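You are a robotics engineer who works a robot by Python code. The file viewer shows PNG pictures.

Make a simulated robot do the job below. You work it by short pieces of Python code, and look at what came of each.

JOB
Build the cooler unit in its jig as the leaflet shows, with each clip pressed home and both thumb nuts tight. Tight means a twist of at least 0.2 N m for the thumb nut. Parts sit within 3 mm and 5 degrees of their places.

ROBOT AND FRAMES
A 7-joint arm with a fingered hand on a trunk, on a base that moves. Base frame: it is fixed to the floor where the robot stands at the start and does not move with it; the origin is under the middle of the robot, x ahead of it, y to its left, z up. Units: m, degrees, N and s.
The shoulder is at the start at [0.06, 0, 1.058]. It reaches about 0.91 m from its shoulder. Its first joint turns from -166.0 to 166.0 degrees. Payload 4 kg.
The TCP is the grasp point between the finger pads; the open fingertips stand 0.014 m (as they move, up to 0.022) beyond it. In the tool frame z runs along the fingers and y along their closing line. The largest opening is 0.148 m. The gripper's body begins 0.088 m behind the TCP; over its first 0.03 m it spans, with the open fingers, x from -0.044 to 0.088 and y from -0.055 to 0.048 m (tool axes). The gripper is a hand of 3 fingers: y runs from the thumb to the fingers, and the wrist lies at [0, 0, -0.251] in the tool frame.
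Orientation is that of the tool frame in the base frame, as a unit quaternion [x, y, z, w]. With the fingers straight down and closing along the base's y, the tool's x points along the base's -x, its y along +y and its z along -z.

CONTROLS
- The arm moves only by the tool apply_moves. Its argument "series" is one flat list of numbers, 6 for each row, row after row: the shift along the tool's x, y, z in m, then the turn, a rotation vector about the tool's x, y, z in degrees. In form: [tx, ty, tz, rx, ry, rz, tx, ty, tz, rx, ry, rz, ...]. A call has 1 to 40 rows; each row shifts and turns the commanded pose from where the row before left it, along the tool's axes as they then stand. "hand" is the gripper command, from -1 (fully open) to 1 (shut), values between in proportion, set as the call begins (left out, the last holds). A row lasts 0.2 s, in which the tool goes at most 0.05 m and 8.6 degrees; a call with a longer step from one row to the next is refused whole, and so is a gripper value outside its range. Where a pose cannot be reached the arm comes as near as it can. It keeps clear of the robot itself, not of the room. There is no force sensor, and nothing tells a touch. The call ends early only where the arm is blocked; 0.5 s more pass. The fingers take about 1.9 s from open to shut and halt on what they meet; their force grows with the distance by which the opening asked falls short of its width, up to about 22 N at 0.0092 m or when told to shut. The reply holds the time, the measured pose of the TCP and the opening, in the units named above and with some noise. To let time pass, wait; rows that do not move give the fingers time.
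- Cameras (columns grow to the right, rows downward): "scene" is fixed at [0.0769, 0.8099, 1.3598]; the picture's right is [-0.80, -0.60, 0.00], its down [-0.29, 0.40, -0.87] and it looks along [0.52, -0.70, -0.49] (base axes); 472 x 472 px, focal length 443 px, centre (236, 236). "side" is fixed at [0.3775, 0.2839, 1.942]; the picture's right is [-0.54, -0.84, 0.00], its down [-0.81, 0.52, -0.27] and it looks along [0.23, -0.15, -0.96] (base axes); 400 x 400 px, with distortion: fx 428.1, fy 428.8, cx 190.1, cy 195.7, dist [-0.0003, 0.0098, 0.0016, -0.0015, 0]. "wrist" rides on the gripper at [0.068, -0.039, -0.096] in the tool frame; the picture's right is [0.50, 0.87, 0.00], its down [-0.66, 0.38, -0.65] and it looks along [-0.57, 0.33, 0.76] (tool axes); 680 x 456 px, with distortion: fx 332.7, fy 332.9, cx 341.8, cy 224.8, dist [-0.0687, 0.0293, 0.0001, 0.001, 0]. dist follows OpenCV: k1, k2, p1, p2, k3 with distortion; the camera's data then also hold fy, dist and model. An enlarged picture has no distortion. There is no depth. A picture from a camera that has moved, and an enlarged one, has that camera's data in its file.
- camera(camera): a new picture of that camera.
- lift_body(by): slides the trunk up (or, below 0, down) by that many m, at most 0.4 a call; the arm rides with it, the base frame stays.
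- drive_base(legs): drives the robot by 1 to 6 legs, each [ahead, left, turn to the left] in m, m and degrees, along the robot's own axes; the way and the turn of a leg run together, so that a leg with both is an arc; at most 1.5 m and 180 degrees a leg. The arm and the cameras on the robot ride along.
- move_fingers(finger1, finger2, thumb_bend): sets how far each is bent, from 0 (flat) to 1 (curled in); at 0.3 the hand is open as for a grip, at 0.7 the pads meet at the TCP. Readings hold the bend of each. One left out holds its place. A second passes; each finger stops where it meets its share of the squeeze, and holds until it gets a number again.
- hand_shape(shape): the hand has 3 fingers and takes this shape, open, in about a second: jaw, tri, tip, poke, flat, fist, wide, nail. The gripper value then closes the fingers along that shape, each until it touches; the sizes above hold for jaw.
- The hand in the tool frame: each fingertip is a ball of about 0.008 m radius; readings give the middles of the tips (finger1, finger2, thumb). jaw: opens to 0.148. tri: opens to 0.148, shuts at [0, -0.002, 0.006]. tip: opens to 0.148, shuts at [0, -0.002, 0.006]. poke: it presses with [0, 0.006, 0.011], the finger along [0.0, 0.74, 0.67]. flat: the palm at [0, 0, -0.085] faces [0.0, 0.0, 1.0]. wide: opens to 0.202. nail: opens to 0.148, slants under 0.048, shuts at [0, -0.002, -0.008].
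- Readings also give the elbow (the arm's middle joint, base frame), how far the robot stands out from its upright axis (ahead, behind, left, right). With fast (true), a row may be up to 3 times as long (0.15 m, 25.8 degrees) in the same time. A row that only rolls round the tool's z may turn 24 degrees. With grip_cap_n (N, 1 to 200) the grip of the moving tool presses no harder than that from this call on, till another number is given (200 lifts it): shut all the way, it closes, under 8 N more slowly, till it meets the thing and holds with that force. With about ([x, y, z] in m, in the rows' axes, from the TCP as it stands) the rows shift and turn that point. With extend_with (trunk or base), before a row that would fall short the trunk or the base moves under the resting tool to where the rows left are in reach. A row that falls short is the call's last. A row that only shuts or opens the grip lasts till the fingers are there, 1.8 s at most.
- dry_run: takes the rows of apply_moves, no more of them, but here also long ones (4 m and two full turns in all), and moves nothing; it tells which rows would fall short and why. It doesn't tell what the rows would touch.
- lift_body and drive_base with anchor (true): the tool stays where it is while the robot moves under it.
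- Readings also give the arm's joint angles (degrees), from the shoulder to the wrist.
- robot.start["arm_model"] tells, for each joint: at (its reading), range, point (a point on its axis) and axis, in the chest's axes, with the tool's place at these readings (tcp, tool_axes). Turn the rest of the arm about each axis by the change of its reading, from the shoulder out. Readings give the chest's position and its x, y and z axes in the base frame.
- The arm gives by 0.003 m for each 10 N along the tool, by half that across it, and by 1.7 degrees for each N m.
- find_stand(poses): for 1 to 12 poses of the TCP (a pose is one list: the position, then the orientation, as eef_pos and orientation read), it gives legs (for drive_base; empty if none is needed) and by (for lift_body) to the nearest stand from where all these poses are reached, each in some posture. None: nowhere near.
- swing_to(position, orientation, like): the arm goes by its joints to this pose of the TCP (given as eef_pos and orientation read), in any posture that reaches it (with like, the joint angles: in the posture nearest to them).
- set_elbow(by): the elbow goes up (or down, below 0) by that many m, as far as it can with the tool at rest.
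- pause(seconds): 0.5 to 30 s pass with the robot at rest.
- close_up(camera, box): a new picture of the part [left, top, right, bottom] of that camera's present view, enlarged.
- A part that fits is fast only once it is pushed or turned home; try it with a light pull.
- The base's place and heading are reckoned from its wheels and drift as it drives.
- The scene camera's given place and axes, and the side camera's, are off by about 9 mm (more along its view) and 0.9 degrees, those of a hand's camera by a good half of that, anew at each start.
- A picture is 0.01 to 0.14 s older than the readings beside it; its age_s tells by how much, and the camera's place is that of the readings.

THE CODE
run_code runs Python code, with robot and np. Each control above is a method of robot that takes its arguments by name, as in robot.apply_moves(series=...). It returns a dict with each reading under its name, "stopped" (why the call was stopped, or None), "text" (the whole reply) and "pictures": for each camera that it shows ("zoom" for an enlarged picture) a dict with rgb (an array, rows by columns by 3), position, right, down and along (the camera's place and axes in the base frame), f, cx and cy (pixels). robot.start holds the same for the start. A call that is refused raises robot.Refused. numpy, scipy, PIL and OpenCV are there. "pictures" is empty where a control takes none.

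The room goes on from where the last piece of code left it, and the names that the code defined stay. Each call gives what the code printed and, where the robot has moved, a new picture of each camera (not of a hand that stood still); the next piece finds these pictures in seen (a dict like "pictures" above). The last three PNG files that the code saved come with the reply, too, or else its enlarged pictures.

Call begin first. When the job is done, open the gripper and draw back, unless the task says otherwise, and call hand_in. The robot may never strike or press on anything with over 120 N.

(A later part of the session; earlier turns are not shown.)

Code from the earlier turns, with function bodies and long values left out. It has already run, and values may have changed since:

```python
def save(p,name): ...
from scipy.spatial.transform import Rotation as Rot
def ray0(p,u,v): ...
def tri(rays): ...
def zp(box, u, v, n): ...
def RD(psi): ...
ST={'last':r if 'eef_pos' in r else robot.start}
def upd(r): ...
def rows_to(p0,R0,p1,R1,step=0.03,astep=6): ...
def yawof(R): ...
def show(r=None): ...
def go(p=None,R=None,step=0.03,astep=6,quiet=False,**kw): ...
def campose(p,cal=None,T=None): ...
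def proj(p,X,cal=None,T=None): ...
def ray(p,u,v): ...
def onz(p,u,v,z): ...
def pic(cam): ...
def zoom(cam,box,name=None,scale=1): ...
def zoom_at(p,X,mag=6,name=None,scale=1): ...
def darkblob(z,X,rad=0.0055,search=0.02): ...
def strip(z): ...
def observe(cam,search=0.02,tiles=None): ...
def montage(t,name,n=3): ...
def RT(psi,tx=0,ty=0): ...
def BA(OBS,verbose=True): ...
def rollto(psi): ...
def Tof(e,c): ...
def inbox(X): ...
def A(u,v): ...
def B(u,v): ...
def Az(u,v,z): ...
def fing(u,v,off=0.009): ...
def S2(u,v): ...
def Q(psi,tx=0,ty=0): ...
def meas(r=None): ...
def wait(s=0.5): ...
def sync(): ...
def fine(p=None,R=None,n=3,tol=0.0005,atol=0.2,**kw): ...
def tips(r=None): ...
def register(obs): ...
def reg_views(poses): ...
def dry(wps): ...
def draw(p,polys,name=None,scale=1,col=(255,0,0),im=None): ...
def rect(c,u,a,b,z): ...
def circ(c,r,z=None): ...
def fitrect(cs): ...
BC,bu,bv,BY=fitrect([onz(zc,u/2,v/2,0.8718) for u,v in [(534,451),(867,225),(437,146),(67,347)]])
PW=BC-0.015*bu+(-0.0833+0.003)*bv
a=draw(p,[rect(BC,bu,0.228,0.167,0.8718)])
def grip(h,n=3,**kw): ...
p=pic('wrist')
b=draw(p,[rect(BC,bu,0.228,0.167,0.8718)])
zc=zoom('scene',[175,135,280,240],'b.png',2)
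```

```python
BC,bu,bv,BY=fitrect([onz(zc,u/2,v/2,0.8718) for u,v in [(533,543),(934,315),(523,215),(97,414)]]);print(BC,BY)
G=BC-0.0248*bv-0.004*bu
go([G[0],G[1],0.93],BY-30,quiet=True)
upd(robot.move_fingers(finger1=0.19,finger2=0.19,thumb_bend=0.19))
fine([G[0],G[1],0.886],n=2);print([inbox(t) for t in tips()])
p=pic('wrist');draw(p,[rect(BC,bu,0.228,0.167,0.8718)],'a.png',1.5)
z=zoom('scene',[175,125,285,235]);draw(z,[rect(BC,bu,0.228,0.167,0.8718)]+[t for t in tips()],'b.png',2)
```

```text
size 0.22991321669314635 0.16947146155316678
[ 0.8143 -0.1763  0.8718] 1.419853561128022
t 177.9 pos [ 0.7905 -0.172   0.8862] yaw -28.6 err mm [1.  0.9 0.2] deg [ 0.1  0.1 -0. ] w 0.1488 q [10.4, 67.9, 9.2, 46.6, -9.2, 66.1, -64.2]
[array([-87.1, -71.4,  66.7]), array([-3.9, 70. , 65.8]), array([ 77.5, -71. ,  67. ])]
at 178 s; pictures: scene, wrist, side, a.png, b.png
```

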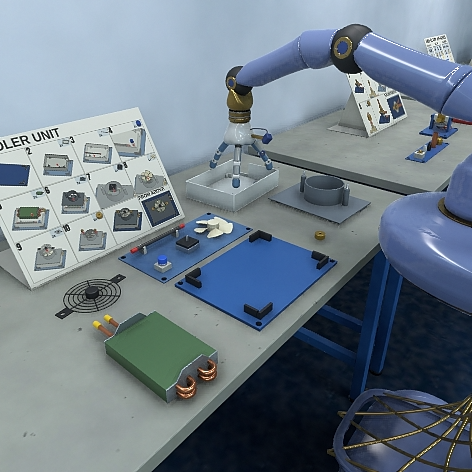

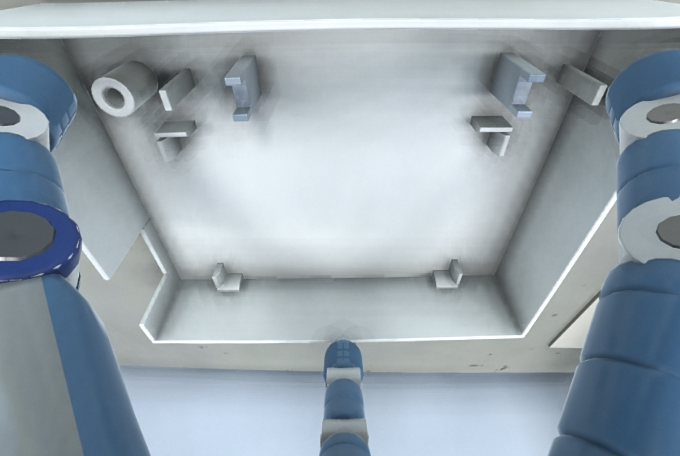

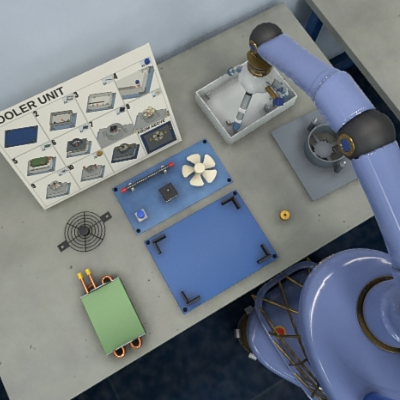

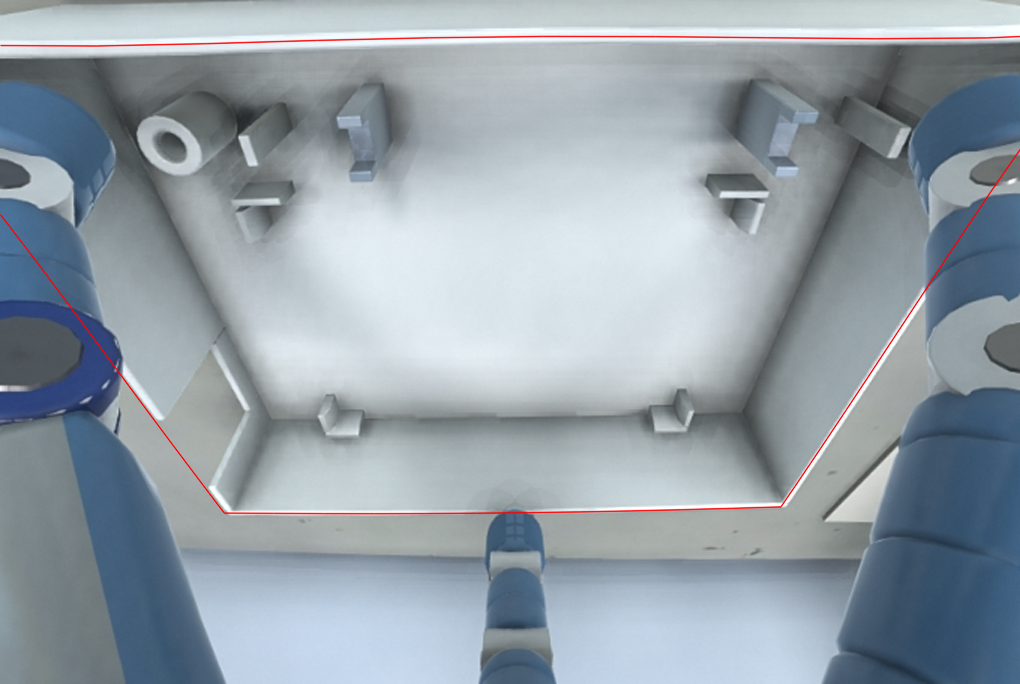

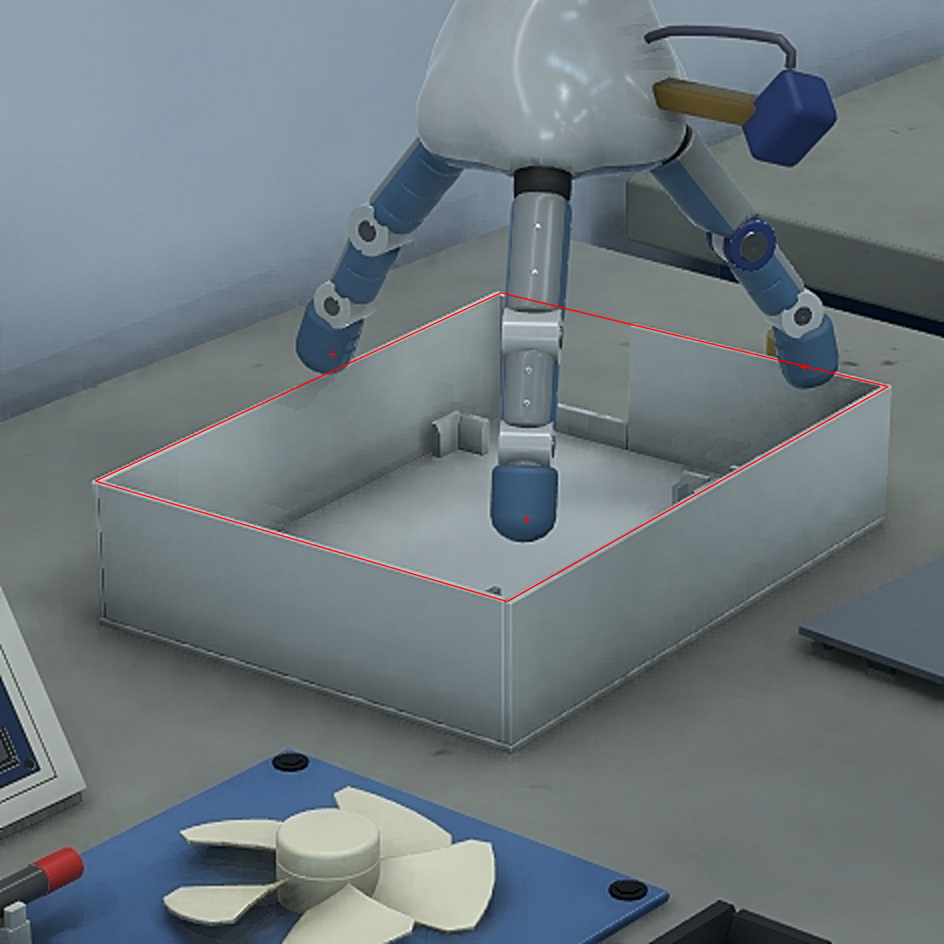

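```python
def fingers(a,b=None,c=None,w=0.5):
    b=a if b is None else b;c=a if c is None else c
    kw={k:float(v) for k,v in zip(['finger1','finger2','thumb_bend'],[a,b,c]) if v==v}
    r=upd(robot.move_fingers(**kw));r=wait(w);t=np.array(r['fingertips'])*1000
    print('f',np.round([a,b,c],3),'r',np.hypot(t[:,0],t[:,1]).round(1),'tips',t.round(1).tolist());return r
fingers(0.25)
G=BC-0.0235*bv-0.011*bu
fine([G[0],G[1],0.884],n=1)
T=[]
def snap(T,box=[175,125,285,235],polys=None,cam='scene'):
    z=zoom(cam,box);T.append(draw(z,polys or []));return z
for zz in (0.872,0.862):
    go([G[0],G[1],zz],step=0.005);wait();snap(T,polys=[rect(BC,bu,0.228,0.167,0.8718)])
print([inbox(t) for t in tips()])
montage(T,'a.png',2)
```

```text
f [0.25 0.25 0.25] r [88.2 87.8 87.6] tips [[76.5, 43.8, 3.1], [-76.4, 43.3, 3.0], [0.2, -87.6, 3.0]]
t 181.6 pos [ 0.7908 -0.165   0.8827] yaw -28.0 err mm [ 0.3  0.9 -1.3] deg [-0.4 -0.1  0.6] w 0.1377 q [9.6, 67.8, 9.0, 47.7, -9.5, 64.9, -63.7]
t 182.5 pos [ 0.7897 -0.1636  0.8708] yaw -28.0 err mm [-0.8  2.3 -1.2] deg [-0.3 -0.1  0.6] w 0.1377 q [9.5, 68.7, 9.0, 47.8, -9.6, 63.9, -63.6]
t 184.0 pos [ 0.791  -0.1649  0.863 ] yaw -28.0 err mm [0.5 1.  1. ] deg [-0.4 -0.1  0.6] w 0.1377 q [9.5, 69.7, 8.9, 47.5, -9.6, 63.2, -63.6]
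[array([-87.7, -68. ,  39.4]), array([-12.1,  64.9,  40.3]), array([ 64.3, -66.1,  40.6])]
at 185 s; pictures: scene, wrist, side, a.png
```

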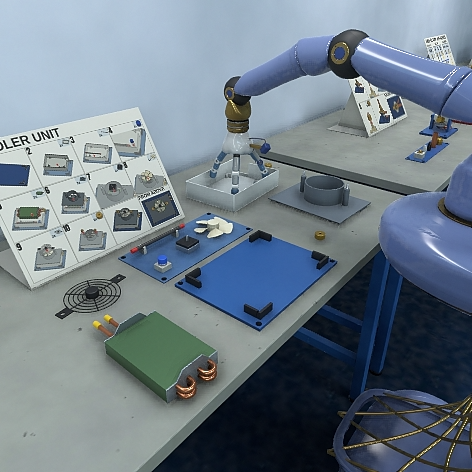

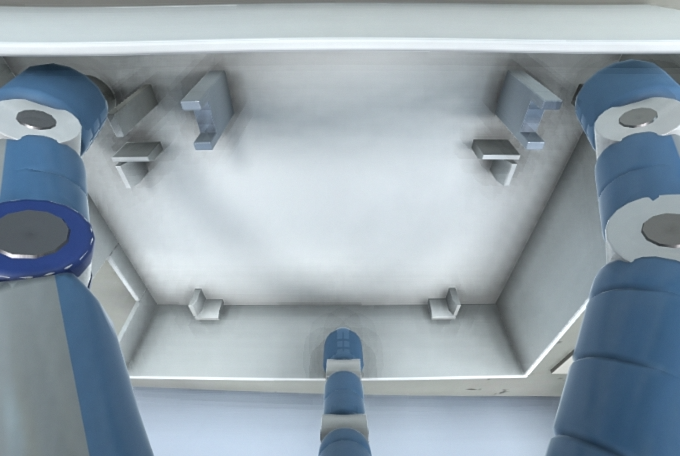

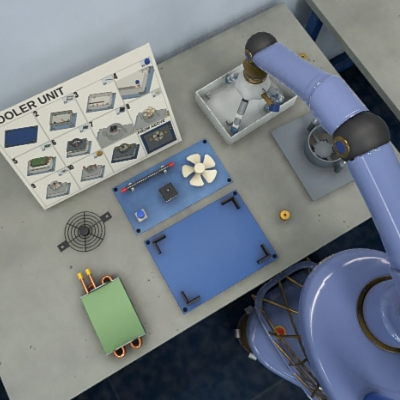

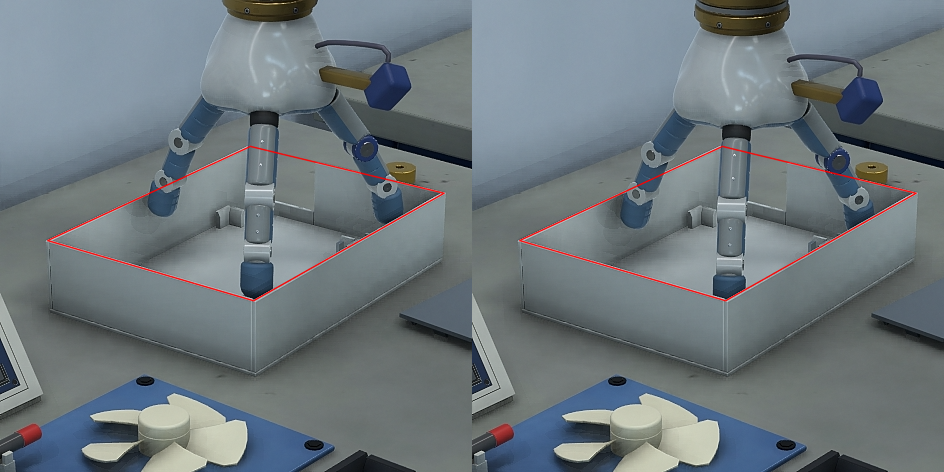

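```python
T=[]
for b in (0.21,0.18,0.15):
    fingers(b);print([inbox(t) for t in tips()]);snap(T,polys=[rect(BC,bu,0.228,0.167,0.8718)])
show();montage(T,'a.png',3)
```

```text
f [0.21 0.21 0.21] r [92.1 93.1 91.5] tips [[79.9, 45.9, 0.6], [-80.2, 47.2, 0.8], [0.0, -91.5, 0.8]]
[array([-91.1, -69.9,  41.9]), array([-13.6,  70.1,  42.5]), array([ 67.8, -67.9,  42.8])]
f [0.18 0.18 0.18] r [96.3 96.  96.3] tips [[83.2, 48.4, -1.4], [-82.9, 48.5, -1.5], [0.5, -96.3, -2.2]]
[array([-94.9, -71.6,  43.9]), array([-13.4,  73.1,  44.9]), array([ 71.8, -70.7,  45.8])]
f [0.15 0.15 0.15] r [100.1  98.3  99.3] tips [[86.3, 50.7, -2.3], [-85.0, 49.3, -2.8], [0.1, -99.3, -4.6]]
[array([-98.4, -73.1,  44.9]), array([-12.8,  75.3,  46. ]), array([ 74.5, -72.1,  48.3])]
t 189.1 pos [ 0.791  -0.1651  0.8631] yaw -28.1 err mm [0.5 0.8 1.1] deg [-0.4 -0.   0.5] w 0.1564 q [9.5, 69.7, 8.9, 47.5, -9.6, 63.2, -63.5]
at 189 s; pictures: scene, wrist, side, a.png
```

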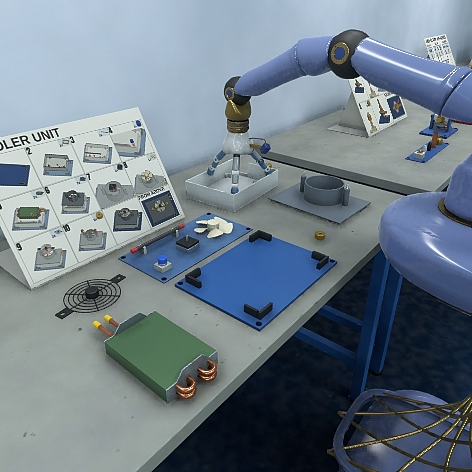

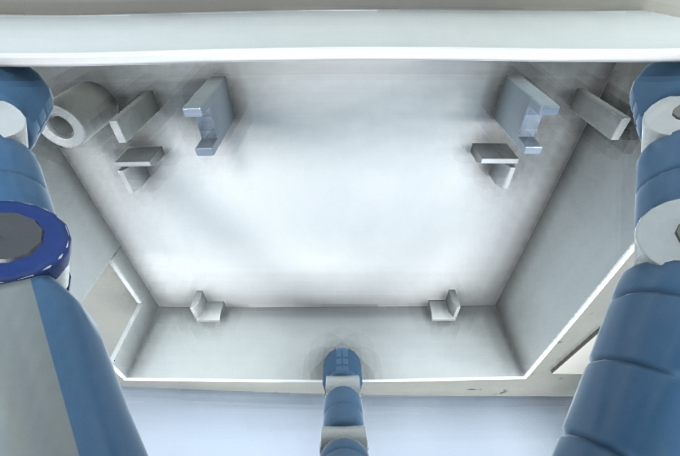

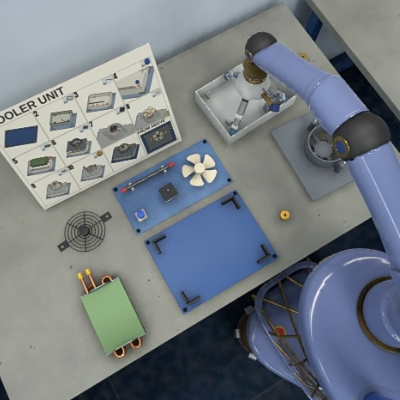

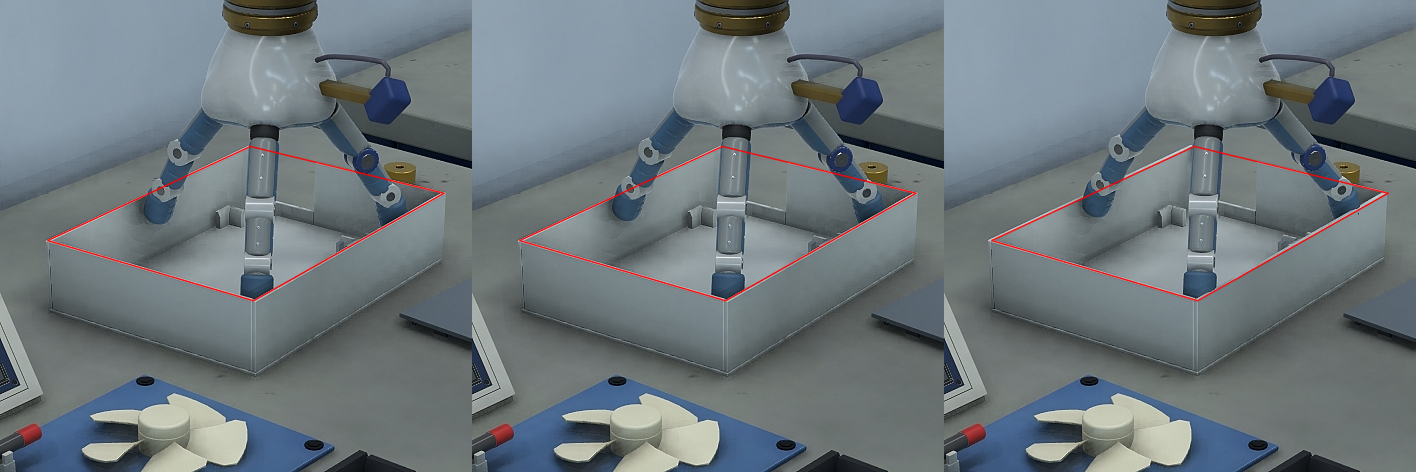

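```python
T=[]
fingers(0.125);snap(T,polys=[rect(BC,bu,0.228,0.167,0.8718)])
go(ST['p']+[0,0,0.012],step=0.003);wait();snap(T,polys=[rect(BC,bu,0.228,0.167,0.8718+0.014)])
wait(2);snap(T,polys=[rect(BC,bu,0.228,0.167,0.8718+0.014)]);print(ST['last']['fingertips'])
montage(T,'a.png',3)
```

```text
f [0.125 0.125 0.125] r [102.9  97.2 101. ] tips [[89.3, 51.2, -5.9], [-84.5, 48.0, -2.1], [0.3, -101.0, -6.1]]
t 192.5 pos [ 0.7891 -0.1638  0.8749] yaw -28.0 err mm [-1.4  2.1  0.9] deg [-0.4 -0.   0.6] w 0.1634 q [9.6, 68.2, 9.0, 48.4, -9.5, 63.8, -63.6]
[[0.0891, 0.0511, -0.0052], [-0.088, 0.051, -0.0061], [-0.0001, -0.1031, -0.0073]]
at 195 s; pictures: scene, wrist, side, a.png
```

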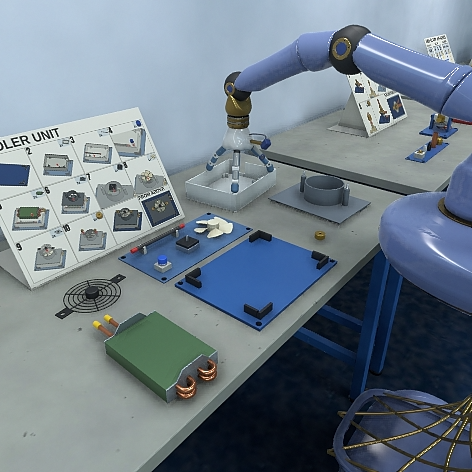

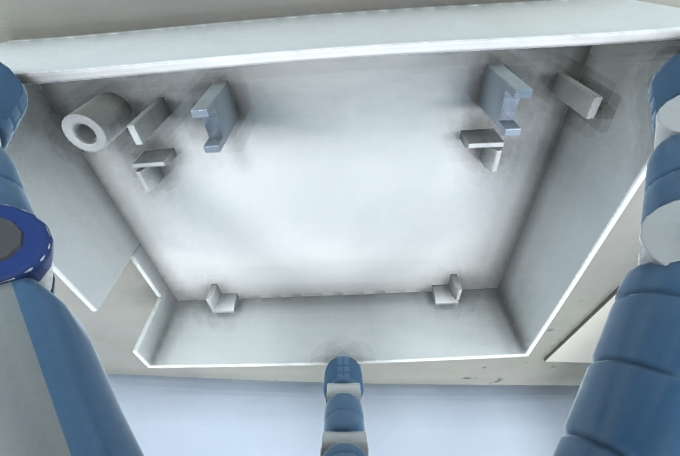

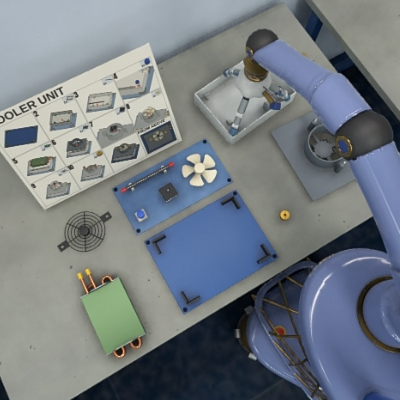

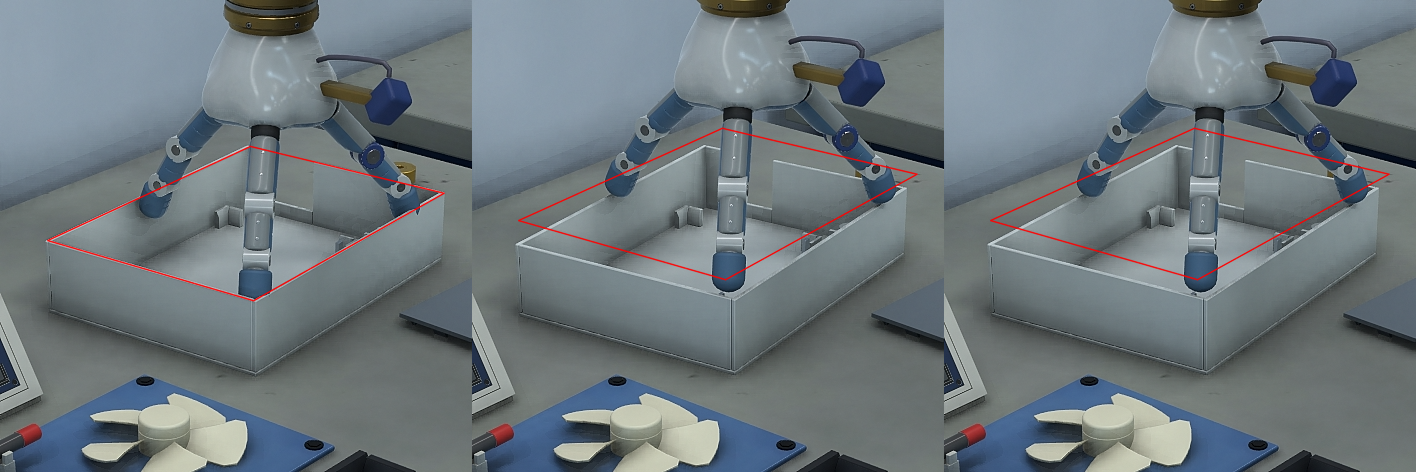

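```python
go(ST['p']+[-0.01,0,0.04],step=0.01,quiet=True)
fingers(0.36)
go([0.76,-0.16,0.96],-55,astep=8);wait()
zc=zoom('scene',[175,135,280,240],'b.png',2)
```

```text
f [0.36 0.36 0.36] r [77.5 76.4 92. ] tips [[67.2, 38.7, 6.6], [-66.6, 37.5, 5.7], [-0.4, -92.0, 0.9]]
t 200.1 pos [ 0.7607 -0.1583  0.9592] yaw -54.7 err mm [ 0.7  1.7 -0.8] deg [-0.5  0.3  0.3] w 0.108 q [7.7, 54.0, 4.2, 60.7, -4.3, 65.5, -38.5]
at 201 s; pictures: scene, wrist, side, b.png
```

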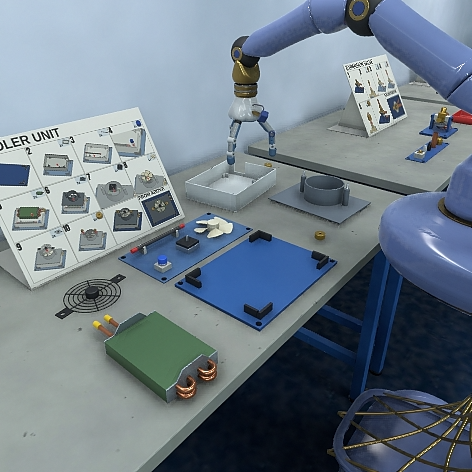

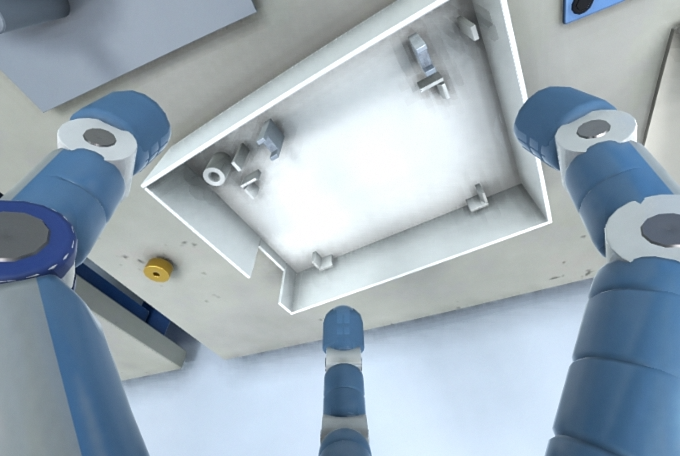

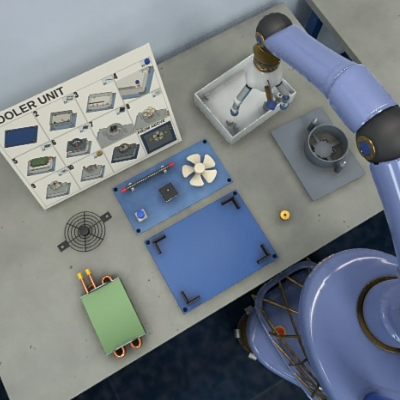

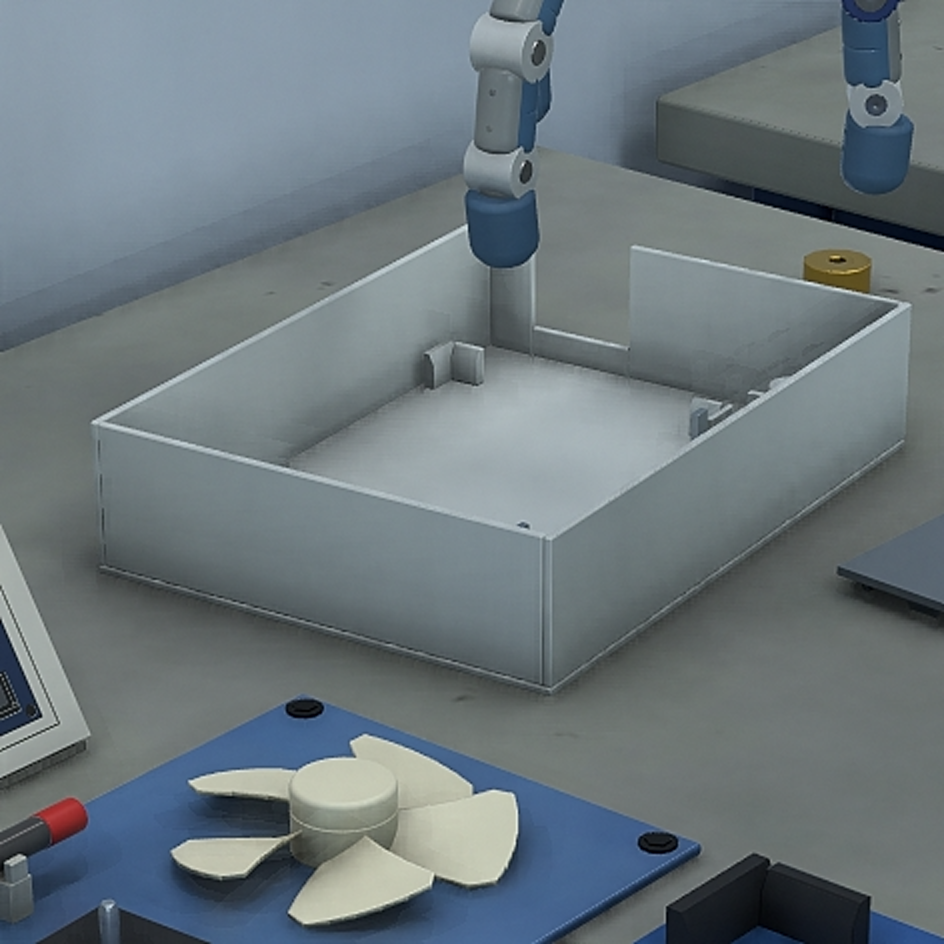

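```python
nl,nr,fl=[onz(zc,u/2,v/2,0.8718) for u,v in [(549,540),(911,305),(92,423)]]
BC,bu,bv,BY=fitrect([nl,nr,nr+fl-nl,fl]);print(BC,BY)
fingers(0.35,w=1.0)
def tilt(axis,deg,R): return Rot.from_rotvec(np.radians(deg)*np.array(axis)).as_matrix()@R
RG=tilt(bu,5,RD(BY-60));print(RG[:,2])
# tips centred across the width; third finger 8 mm short of the left wall
G=BC-0.0235*bu-0.0005*bv
fine([G[0],G[1],0.90],RG,n=2);print([inbox(t) for t in tips()])
T=[]
for zz in (0.87,0.851):
    go([G[0],G[1],zz],step=0.006);wait();snap(T,polys=[rect(BC,bu,0.228,0.167,0.8718)]);print([inbox(t) for t in tips()])
montage(T,'a.png',2)
```

```text
size 0.22962878323262198 0.16855553665676332
[ 0.818  -0.1748  0.8718] 4.931758350875166
f [0.35 0.35 0.35] r [73.3 72.9 73. ] tips [[63.2, 37.1, 5.6], [-62.7, 37.1, 6.3], [0.5, -73.0, 7.0]]
[ 0.0868  0.0075 -0.9962]
t 206.4 pos [ 0.8148 -0.1509  0.8981] yaw -54.9 err mm [-0.6  0.6 -1.9] deg [0.4 0.  0.1] w 0.111 q [7.1, 66.8, 4.8, 46.5, -3.7, 62.0, -38.3]
[array([-97.5,  -0.2,  73.1]), array([11.5, 62.8, 77.2]), array([ 12. , -63.6,  65.4])]
t 207.7 pos [ 0.8161 -0.1511  0.8692] yaw -54.9 err mm [ 0.7  0.4 -0.8] deg [0.4 0.  0.1] w 0.111 q [7.0, 69.8, 4.8, 45.8, -3.8, 59.6, -38.4]
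[array([-97.4,   1. ,  44.5]), array([11.6, 64. , 48.6]), array([ 12.1, -62.4,  36.8])]
t 209.3 pos [ 0.8137 -0.1497  0.8492] yaw -54.9 err mm [-1.7  1.8 -1.8] deg [0.4 0.  0.1] w 0.111 q [6.9, 71.4, 4.7, 46.4, -3.9, 57.5, -38.3]
[array([-98.8,  -1.3,  24.5]), array([10.2, 61.7, 28.6]), array([ 10.7, -64.7,  16.8])]
at 210 s; pictures: scene, wrist, side, a.png
```

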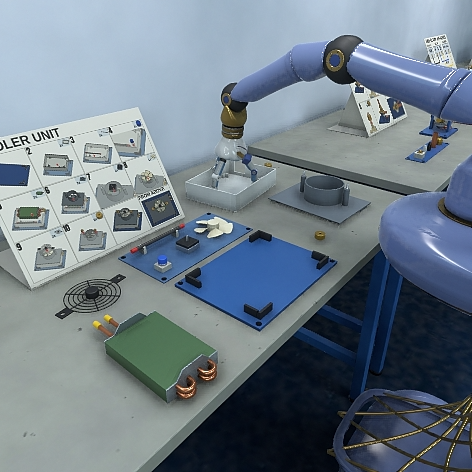

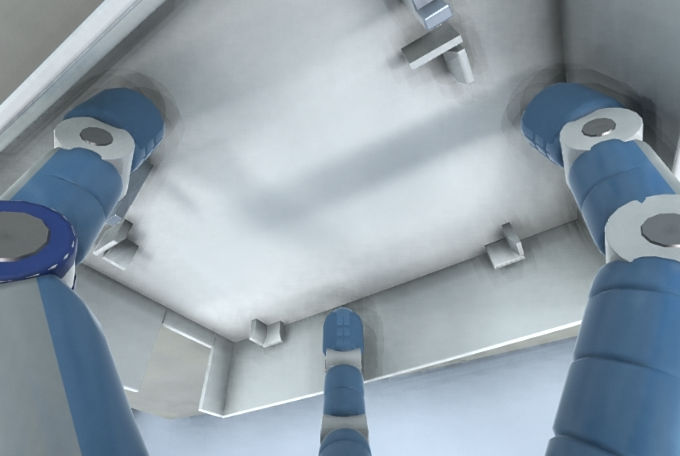

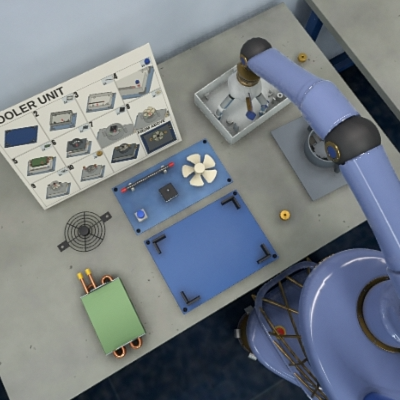

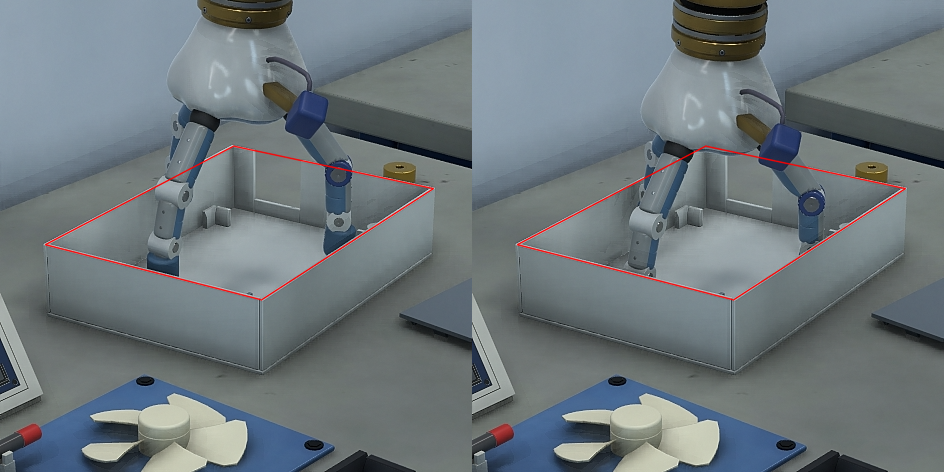

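```python
T=[]
for a,b in [(0.335,0.30),(0.315,0.255),(0.295,0.22)]:
    fingers(a,b,b);print([inbox(t) for t in tips()]);snap(T,polys=[rect(BC,bu,0.228,0.167,0.8718)])
show();montage(T,'a.png',3)
```

```text
f [0.335 0.3   0.3  ] r [76.8 81.4 78.9] tips [[66.4, 38.6, 6.1], [-70.5, 40.6, 6.3], [0.9, -78.9, 5.7]]
[array([-102.2,   -1.6,   24. ]), array([15.3, 68.6, 29.1]), array([ 13.4, -70.1,  17.6])]
f [0.315 0.255 0.255] r [79.  84.8 84.8] tips [[68.2, 39.8, 5.9], [-73.6, 42.2, 3.8], [0.0, -84.8, 3.8]]
[array([-103.1,   -1.8,   22.4]), array([18.6, 70.6, 30.5]), array([ 18.2, -75.7,  17.8])]
f [0.295 0.22  0.22 ] r [83.6 84.7 84.2] tips [[72.2, 42.2, 6.0], [-73.4, 42.2, 3.5], [-0.4, -84.2, 3.8]]
[array([-107.2,   -0. ,   22.7]), array([18.7, 72.5, 31.7]), array([ 19. , -72.9,  18.7])]
t 215.0 pos [ 0.8151 -0.1514  0.8487] yaw -54.9 err mm [-0.3  0.1 -2.3] deg [-0.1  0.   0.1] w 0.1299 q [6.8, 71.4, 4.5, 46.5, -4.0, 57.3, -38.1]
at 215 s; pictures: scene, wrist, side, a.png
```

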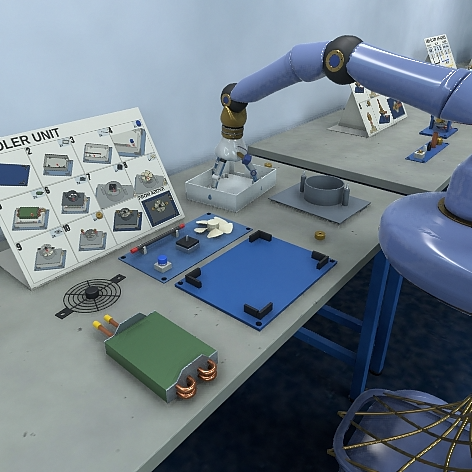

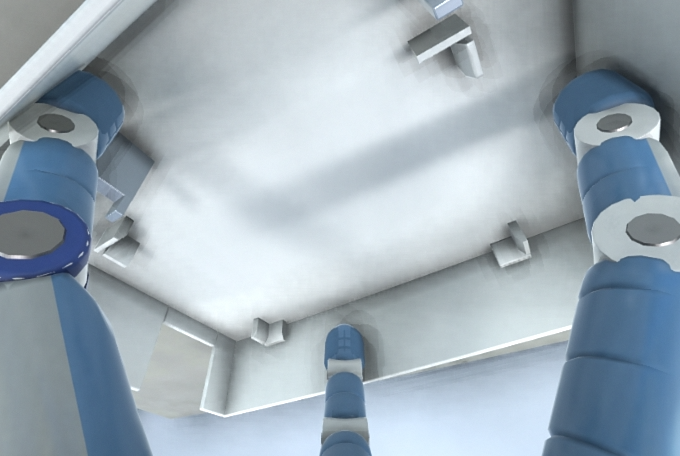

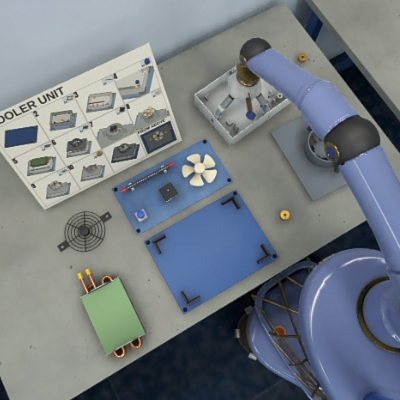

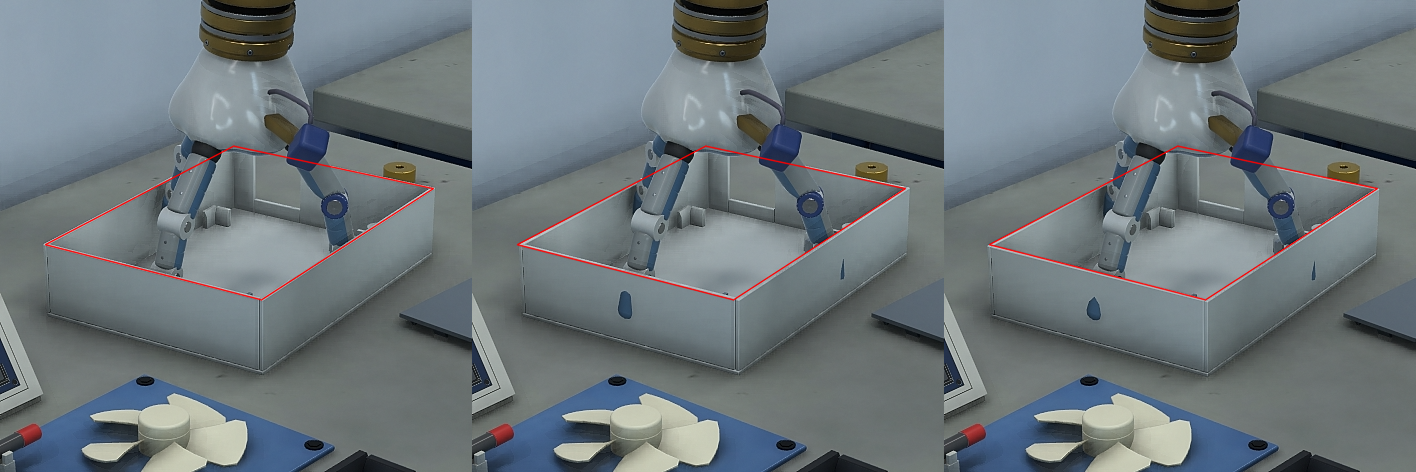

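```python
T=[]
go(ST['p']+[0,0,0.012],step=0.003);wait();snap(T,polys=[rect(BC,bu,0.228,0.167,0.8718+0.012)])
wait(2);snap(T,polys=[rect(BC,bu,0.228,0.167,0.8718+0.012)]);print(ST['last']['fingertips'])
montage(T,'a.png',2)
```

```text
t 216.2 pos [ 0.8139 -0.1491  0.8624] yaw -54.8 err mm [-1.5  2.4 -0.6] deg [0.1 0.3 0.2] w 0.1289 q [6.9, 70.2, 4.7, 46.3, -3.9, 58.8, -38.2]
[[0.0713, 0.0421, 0.0066], [-0.0738, 0.0406, 0.0037], [-0.0003, -0.0866, 0.003]]
at 219 s; pictures: scene, wrist, side, a.png
```

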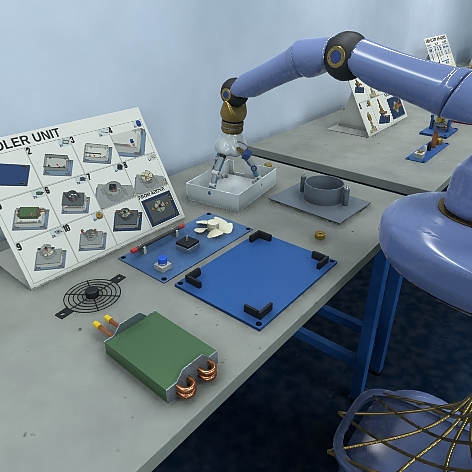

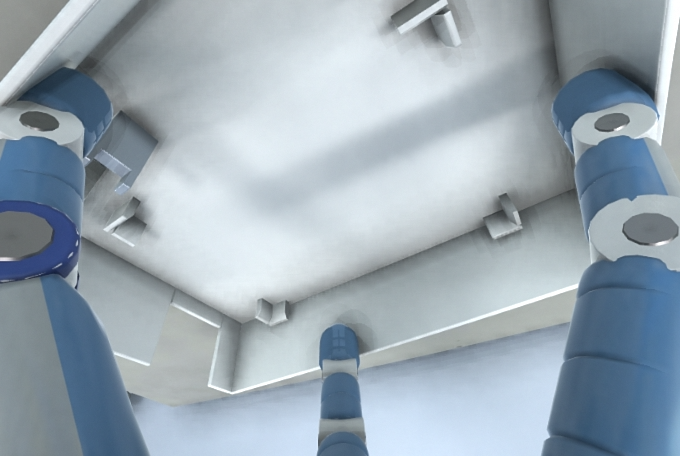

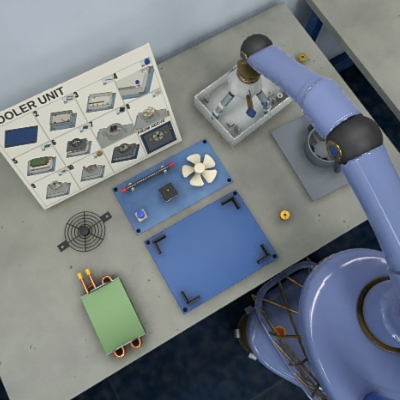

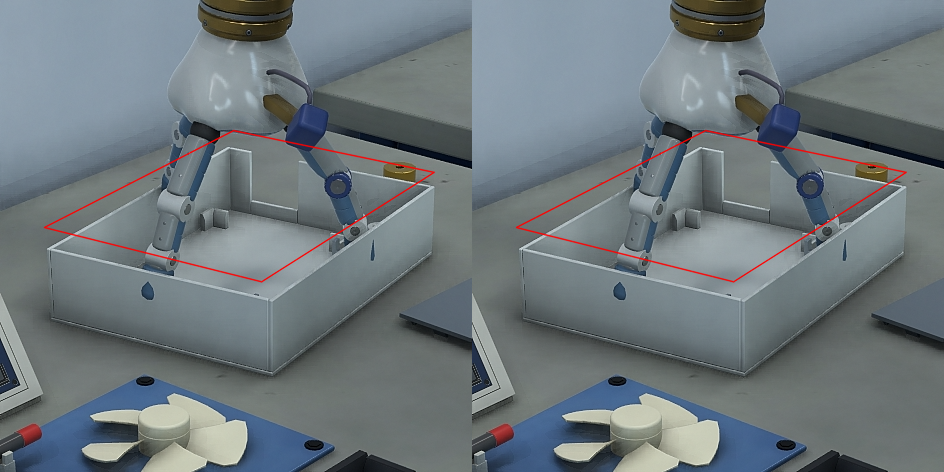

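```python
T=[]
fingers(0.33,0.31,0.31,w=1.0)
go([G[0],G[1],0.8525],step=0.004,grip_cap_n=200);wait()
zc=zoom('scene',[175,135,280,240],'b.png',2)
```

```text
f [0.33 0.31 0.31] r [76.3 80.5 77.8] tips [[66.0, 38.2, 6.1], [-69.6, 40.5, 5.7], [-0.3, -77.8, 6.5]]
t 221.6 pos [ 0.8132 -0.1502  0.8505] yaw -54.9 err mm [-2.2  1.3 -2. ] deg [0.1 0.2 0.1] w 0.1185 q [6.8, 71.2, 4.6, 46.3, -4.0, 57.8, -38.1]
at 222 s; pictures: scene, wrist, side, b.png
```

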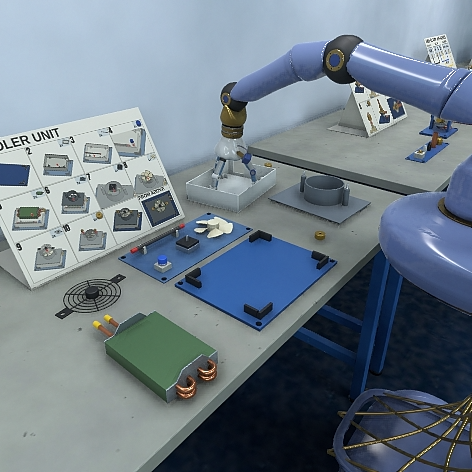

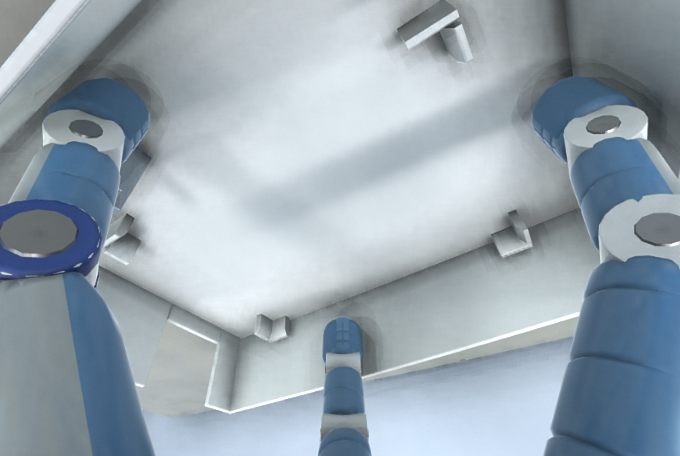

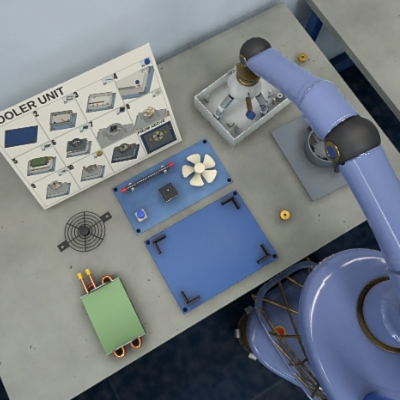

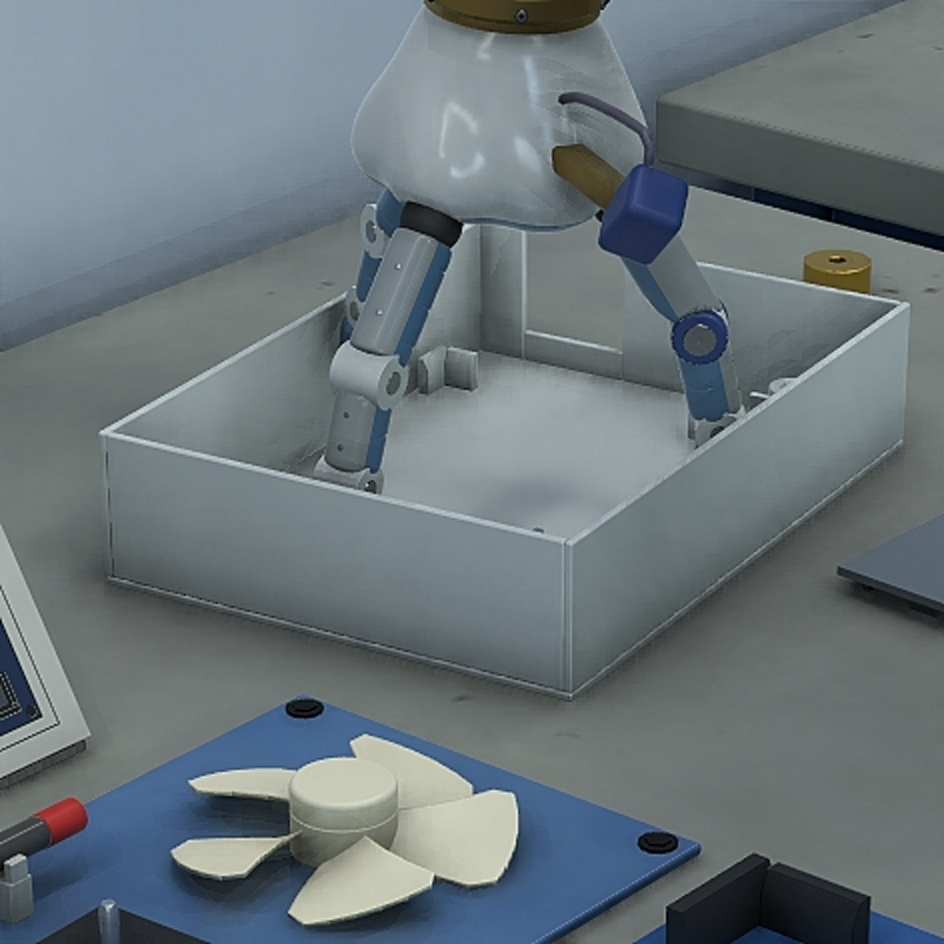

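```python
nl,nr,fl=[onz(zc,u/2,v/2,0.8718) for u,v in [(569,544),(909,303),(99,433)]]
BC,bu,bv,BY=fitrect([nl,nr,nr+fl-nl,fl]);print(BC,BY)
fingers(0.35,0.33,0.33,w=1.0)
RG=tilt(bu,5,RD(BY-60));G=BC-0.026*bu
fine([G[0],G[1],0.851],RG,n=2);print([inbox(t) for t in tips()])
T=[]
fingers(0.33,0.29,0.29);fingers(0.29,0.22,0.22);fingers(0.24,0.15,0.15);snap(T,polys=[rect(BC,bu,0.228,0.167,0.8718)]);print([inbox(t) for t in tips()])
go(ST['p']+[0,0,0.009],step=0.003);wait();snap(T,polys=[rect(BC,bu,0.228,0.167,0.8718+0.009)]);print(ST['last']['fingertips'])
montage(T,'a.png',2)
```

```text
size 0.23042497179075286 0.16826606318085013
[ 0.8151 -0.1731  0.8718] 6.933545615643432
f [0.35 0.33 0.33] r [73.1 75.7 76. ] tips [[63.5, 36.3, 5.6], [-65.7, 37.7, 5.2], [0.3, -76.0, 5.8]]
t 227.0 pos [ 0.813  -0.1478  0.8503] yaw -52.8 err mm [ 1.1 -0.5 -0.7] deg [ 0.  -0.5  0.2] w 0.1138 q [6.8, 70.3, 5.0, 48.4, -4.4, 56.0, -39.8]
[array([-98.5,   1. ,  24.7]), array([12.5, 66.8, 31.4]), array([ 12.6, -64. ,  18.3])]
f [0.33 0.29 0.29] r [76.7 86.8 83. ] tips [[67.1, 37.2, 6.9], [-75.2, 43.3, 2.8], [-0.4, -83.0, 4.5]]
f [0.29 0.22 0.22] r [77.2 82.7 89.5] tips [[66.4, 39.3, 6.8], [-73.4, 38.1, 4.0], [-0.1, -89.5, -0.3]]
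f [0.24 0.15 0.15] r [83.7 81.5 92.1] tips [[70.9, 44.5, 6.5], [-73.2, 35.9, 3.4], [-0.1, -92.1, -0.6]]
[array([-109.4,    6.8,   24.6]), array([19.8, 70.4, 35.2]), array([ 20.3, -76.6,  23.5])]
t 233.2 pos [ 0.8138 -0.1467  0.8588] yaw -53.1 err mm [ 1.9  0.6 -1.2] deg [-0.  -0.3 -0.1] w 0.142 q [6.8, 69.4, 5.0, 48.6, -4.3, 56.8, -39.6]
[[0.0794, 0.038, 0.0049], [-0.065, 0.0343, 0.004], [0.0003, -0.0971, -0.0034]]
at 234 s; pictures: scene, wrist, side, a.png
```

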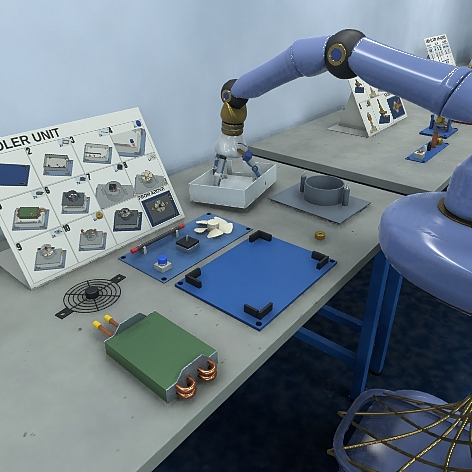

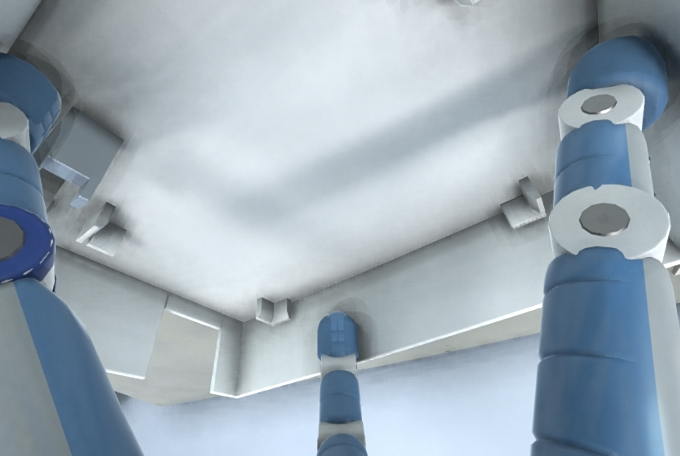

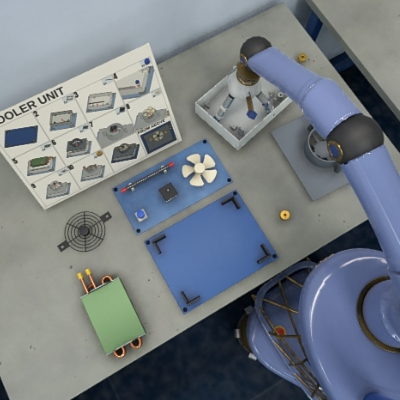

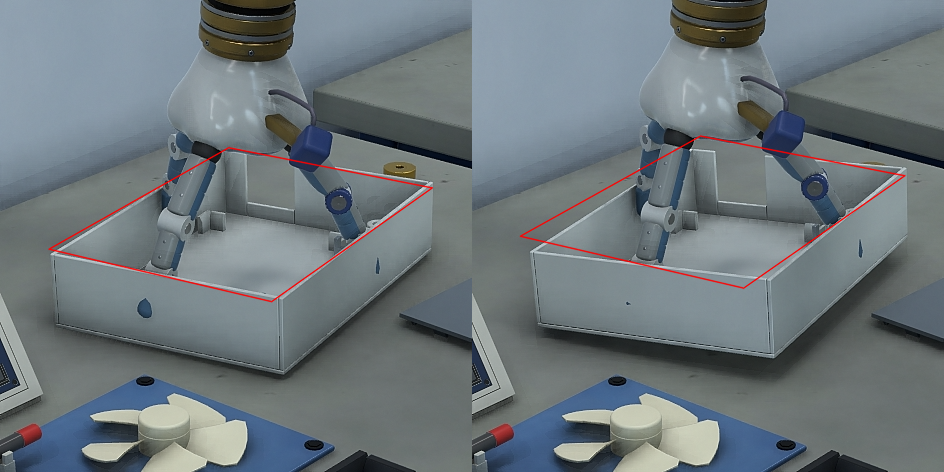

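```python
go(ST['p']-[0,0,0.009],step=0.003);wait()
fingers(0.30,0.28,0.28,w=1.0);fingers(0.40,w=1.5)
go(ST['p']+[-0.005,0,0.075],step=0.012,quiet=True)
upd(robot.hand_shape(shape='jaw'))
go([0.66,-0.17,0.99],-80,astep=8);wait()
zc=zoom('scene',[175,135,280,240],'b.png',2)
```

```text
t 234.5 pos [ 0.8141 -0.1469  0.853 ] yaw -52.9 err mm [2.2 0.4 2. ] deg [-0.2 -1.1 -0. ] w 0.1424 q [6.8, 69.8, 4.9, 49.1, -4.4, 55.3, -39.5]
f [0.3  0.28 0.28] r [99.6 85.  79.2] tips [[74.7, 65.9, -3.5], [-75.0, 40.0, 4.0], [-0.1, -79.2, 7.9]]
f [0.4 0.4 0.4] r [69.  63.8 93.1] tips [[60.1, 33.9, 6.5], [-55.3, 31.8, 6.4], [-0.4, -93.1, -0.5]]
t 244.6 pos [ 0.6592 -0.1675  0.9878] yaw -80.1 err mm [-0.8  2.5 -2.2] deg [-0.  -0.4 -0.1] w 0.1479 q [7.4, 34.2, -0.9, 92.1, 0.8, 53.2, -18.1]
at 245 s; pictures: scene, wrist, side, b.png
```

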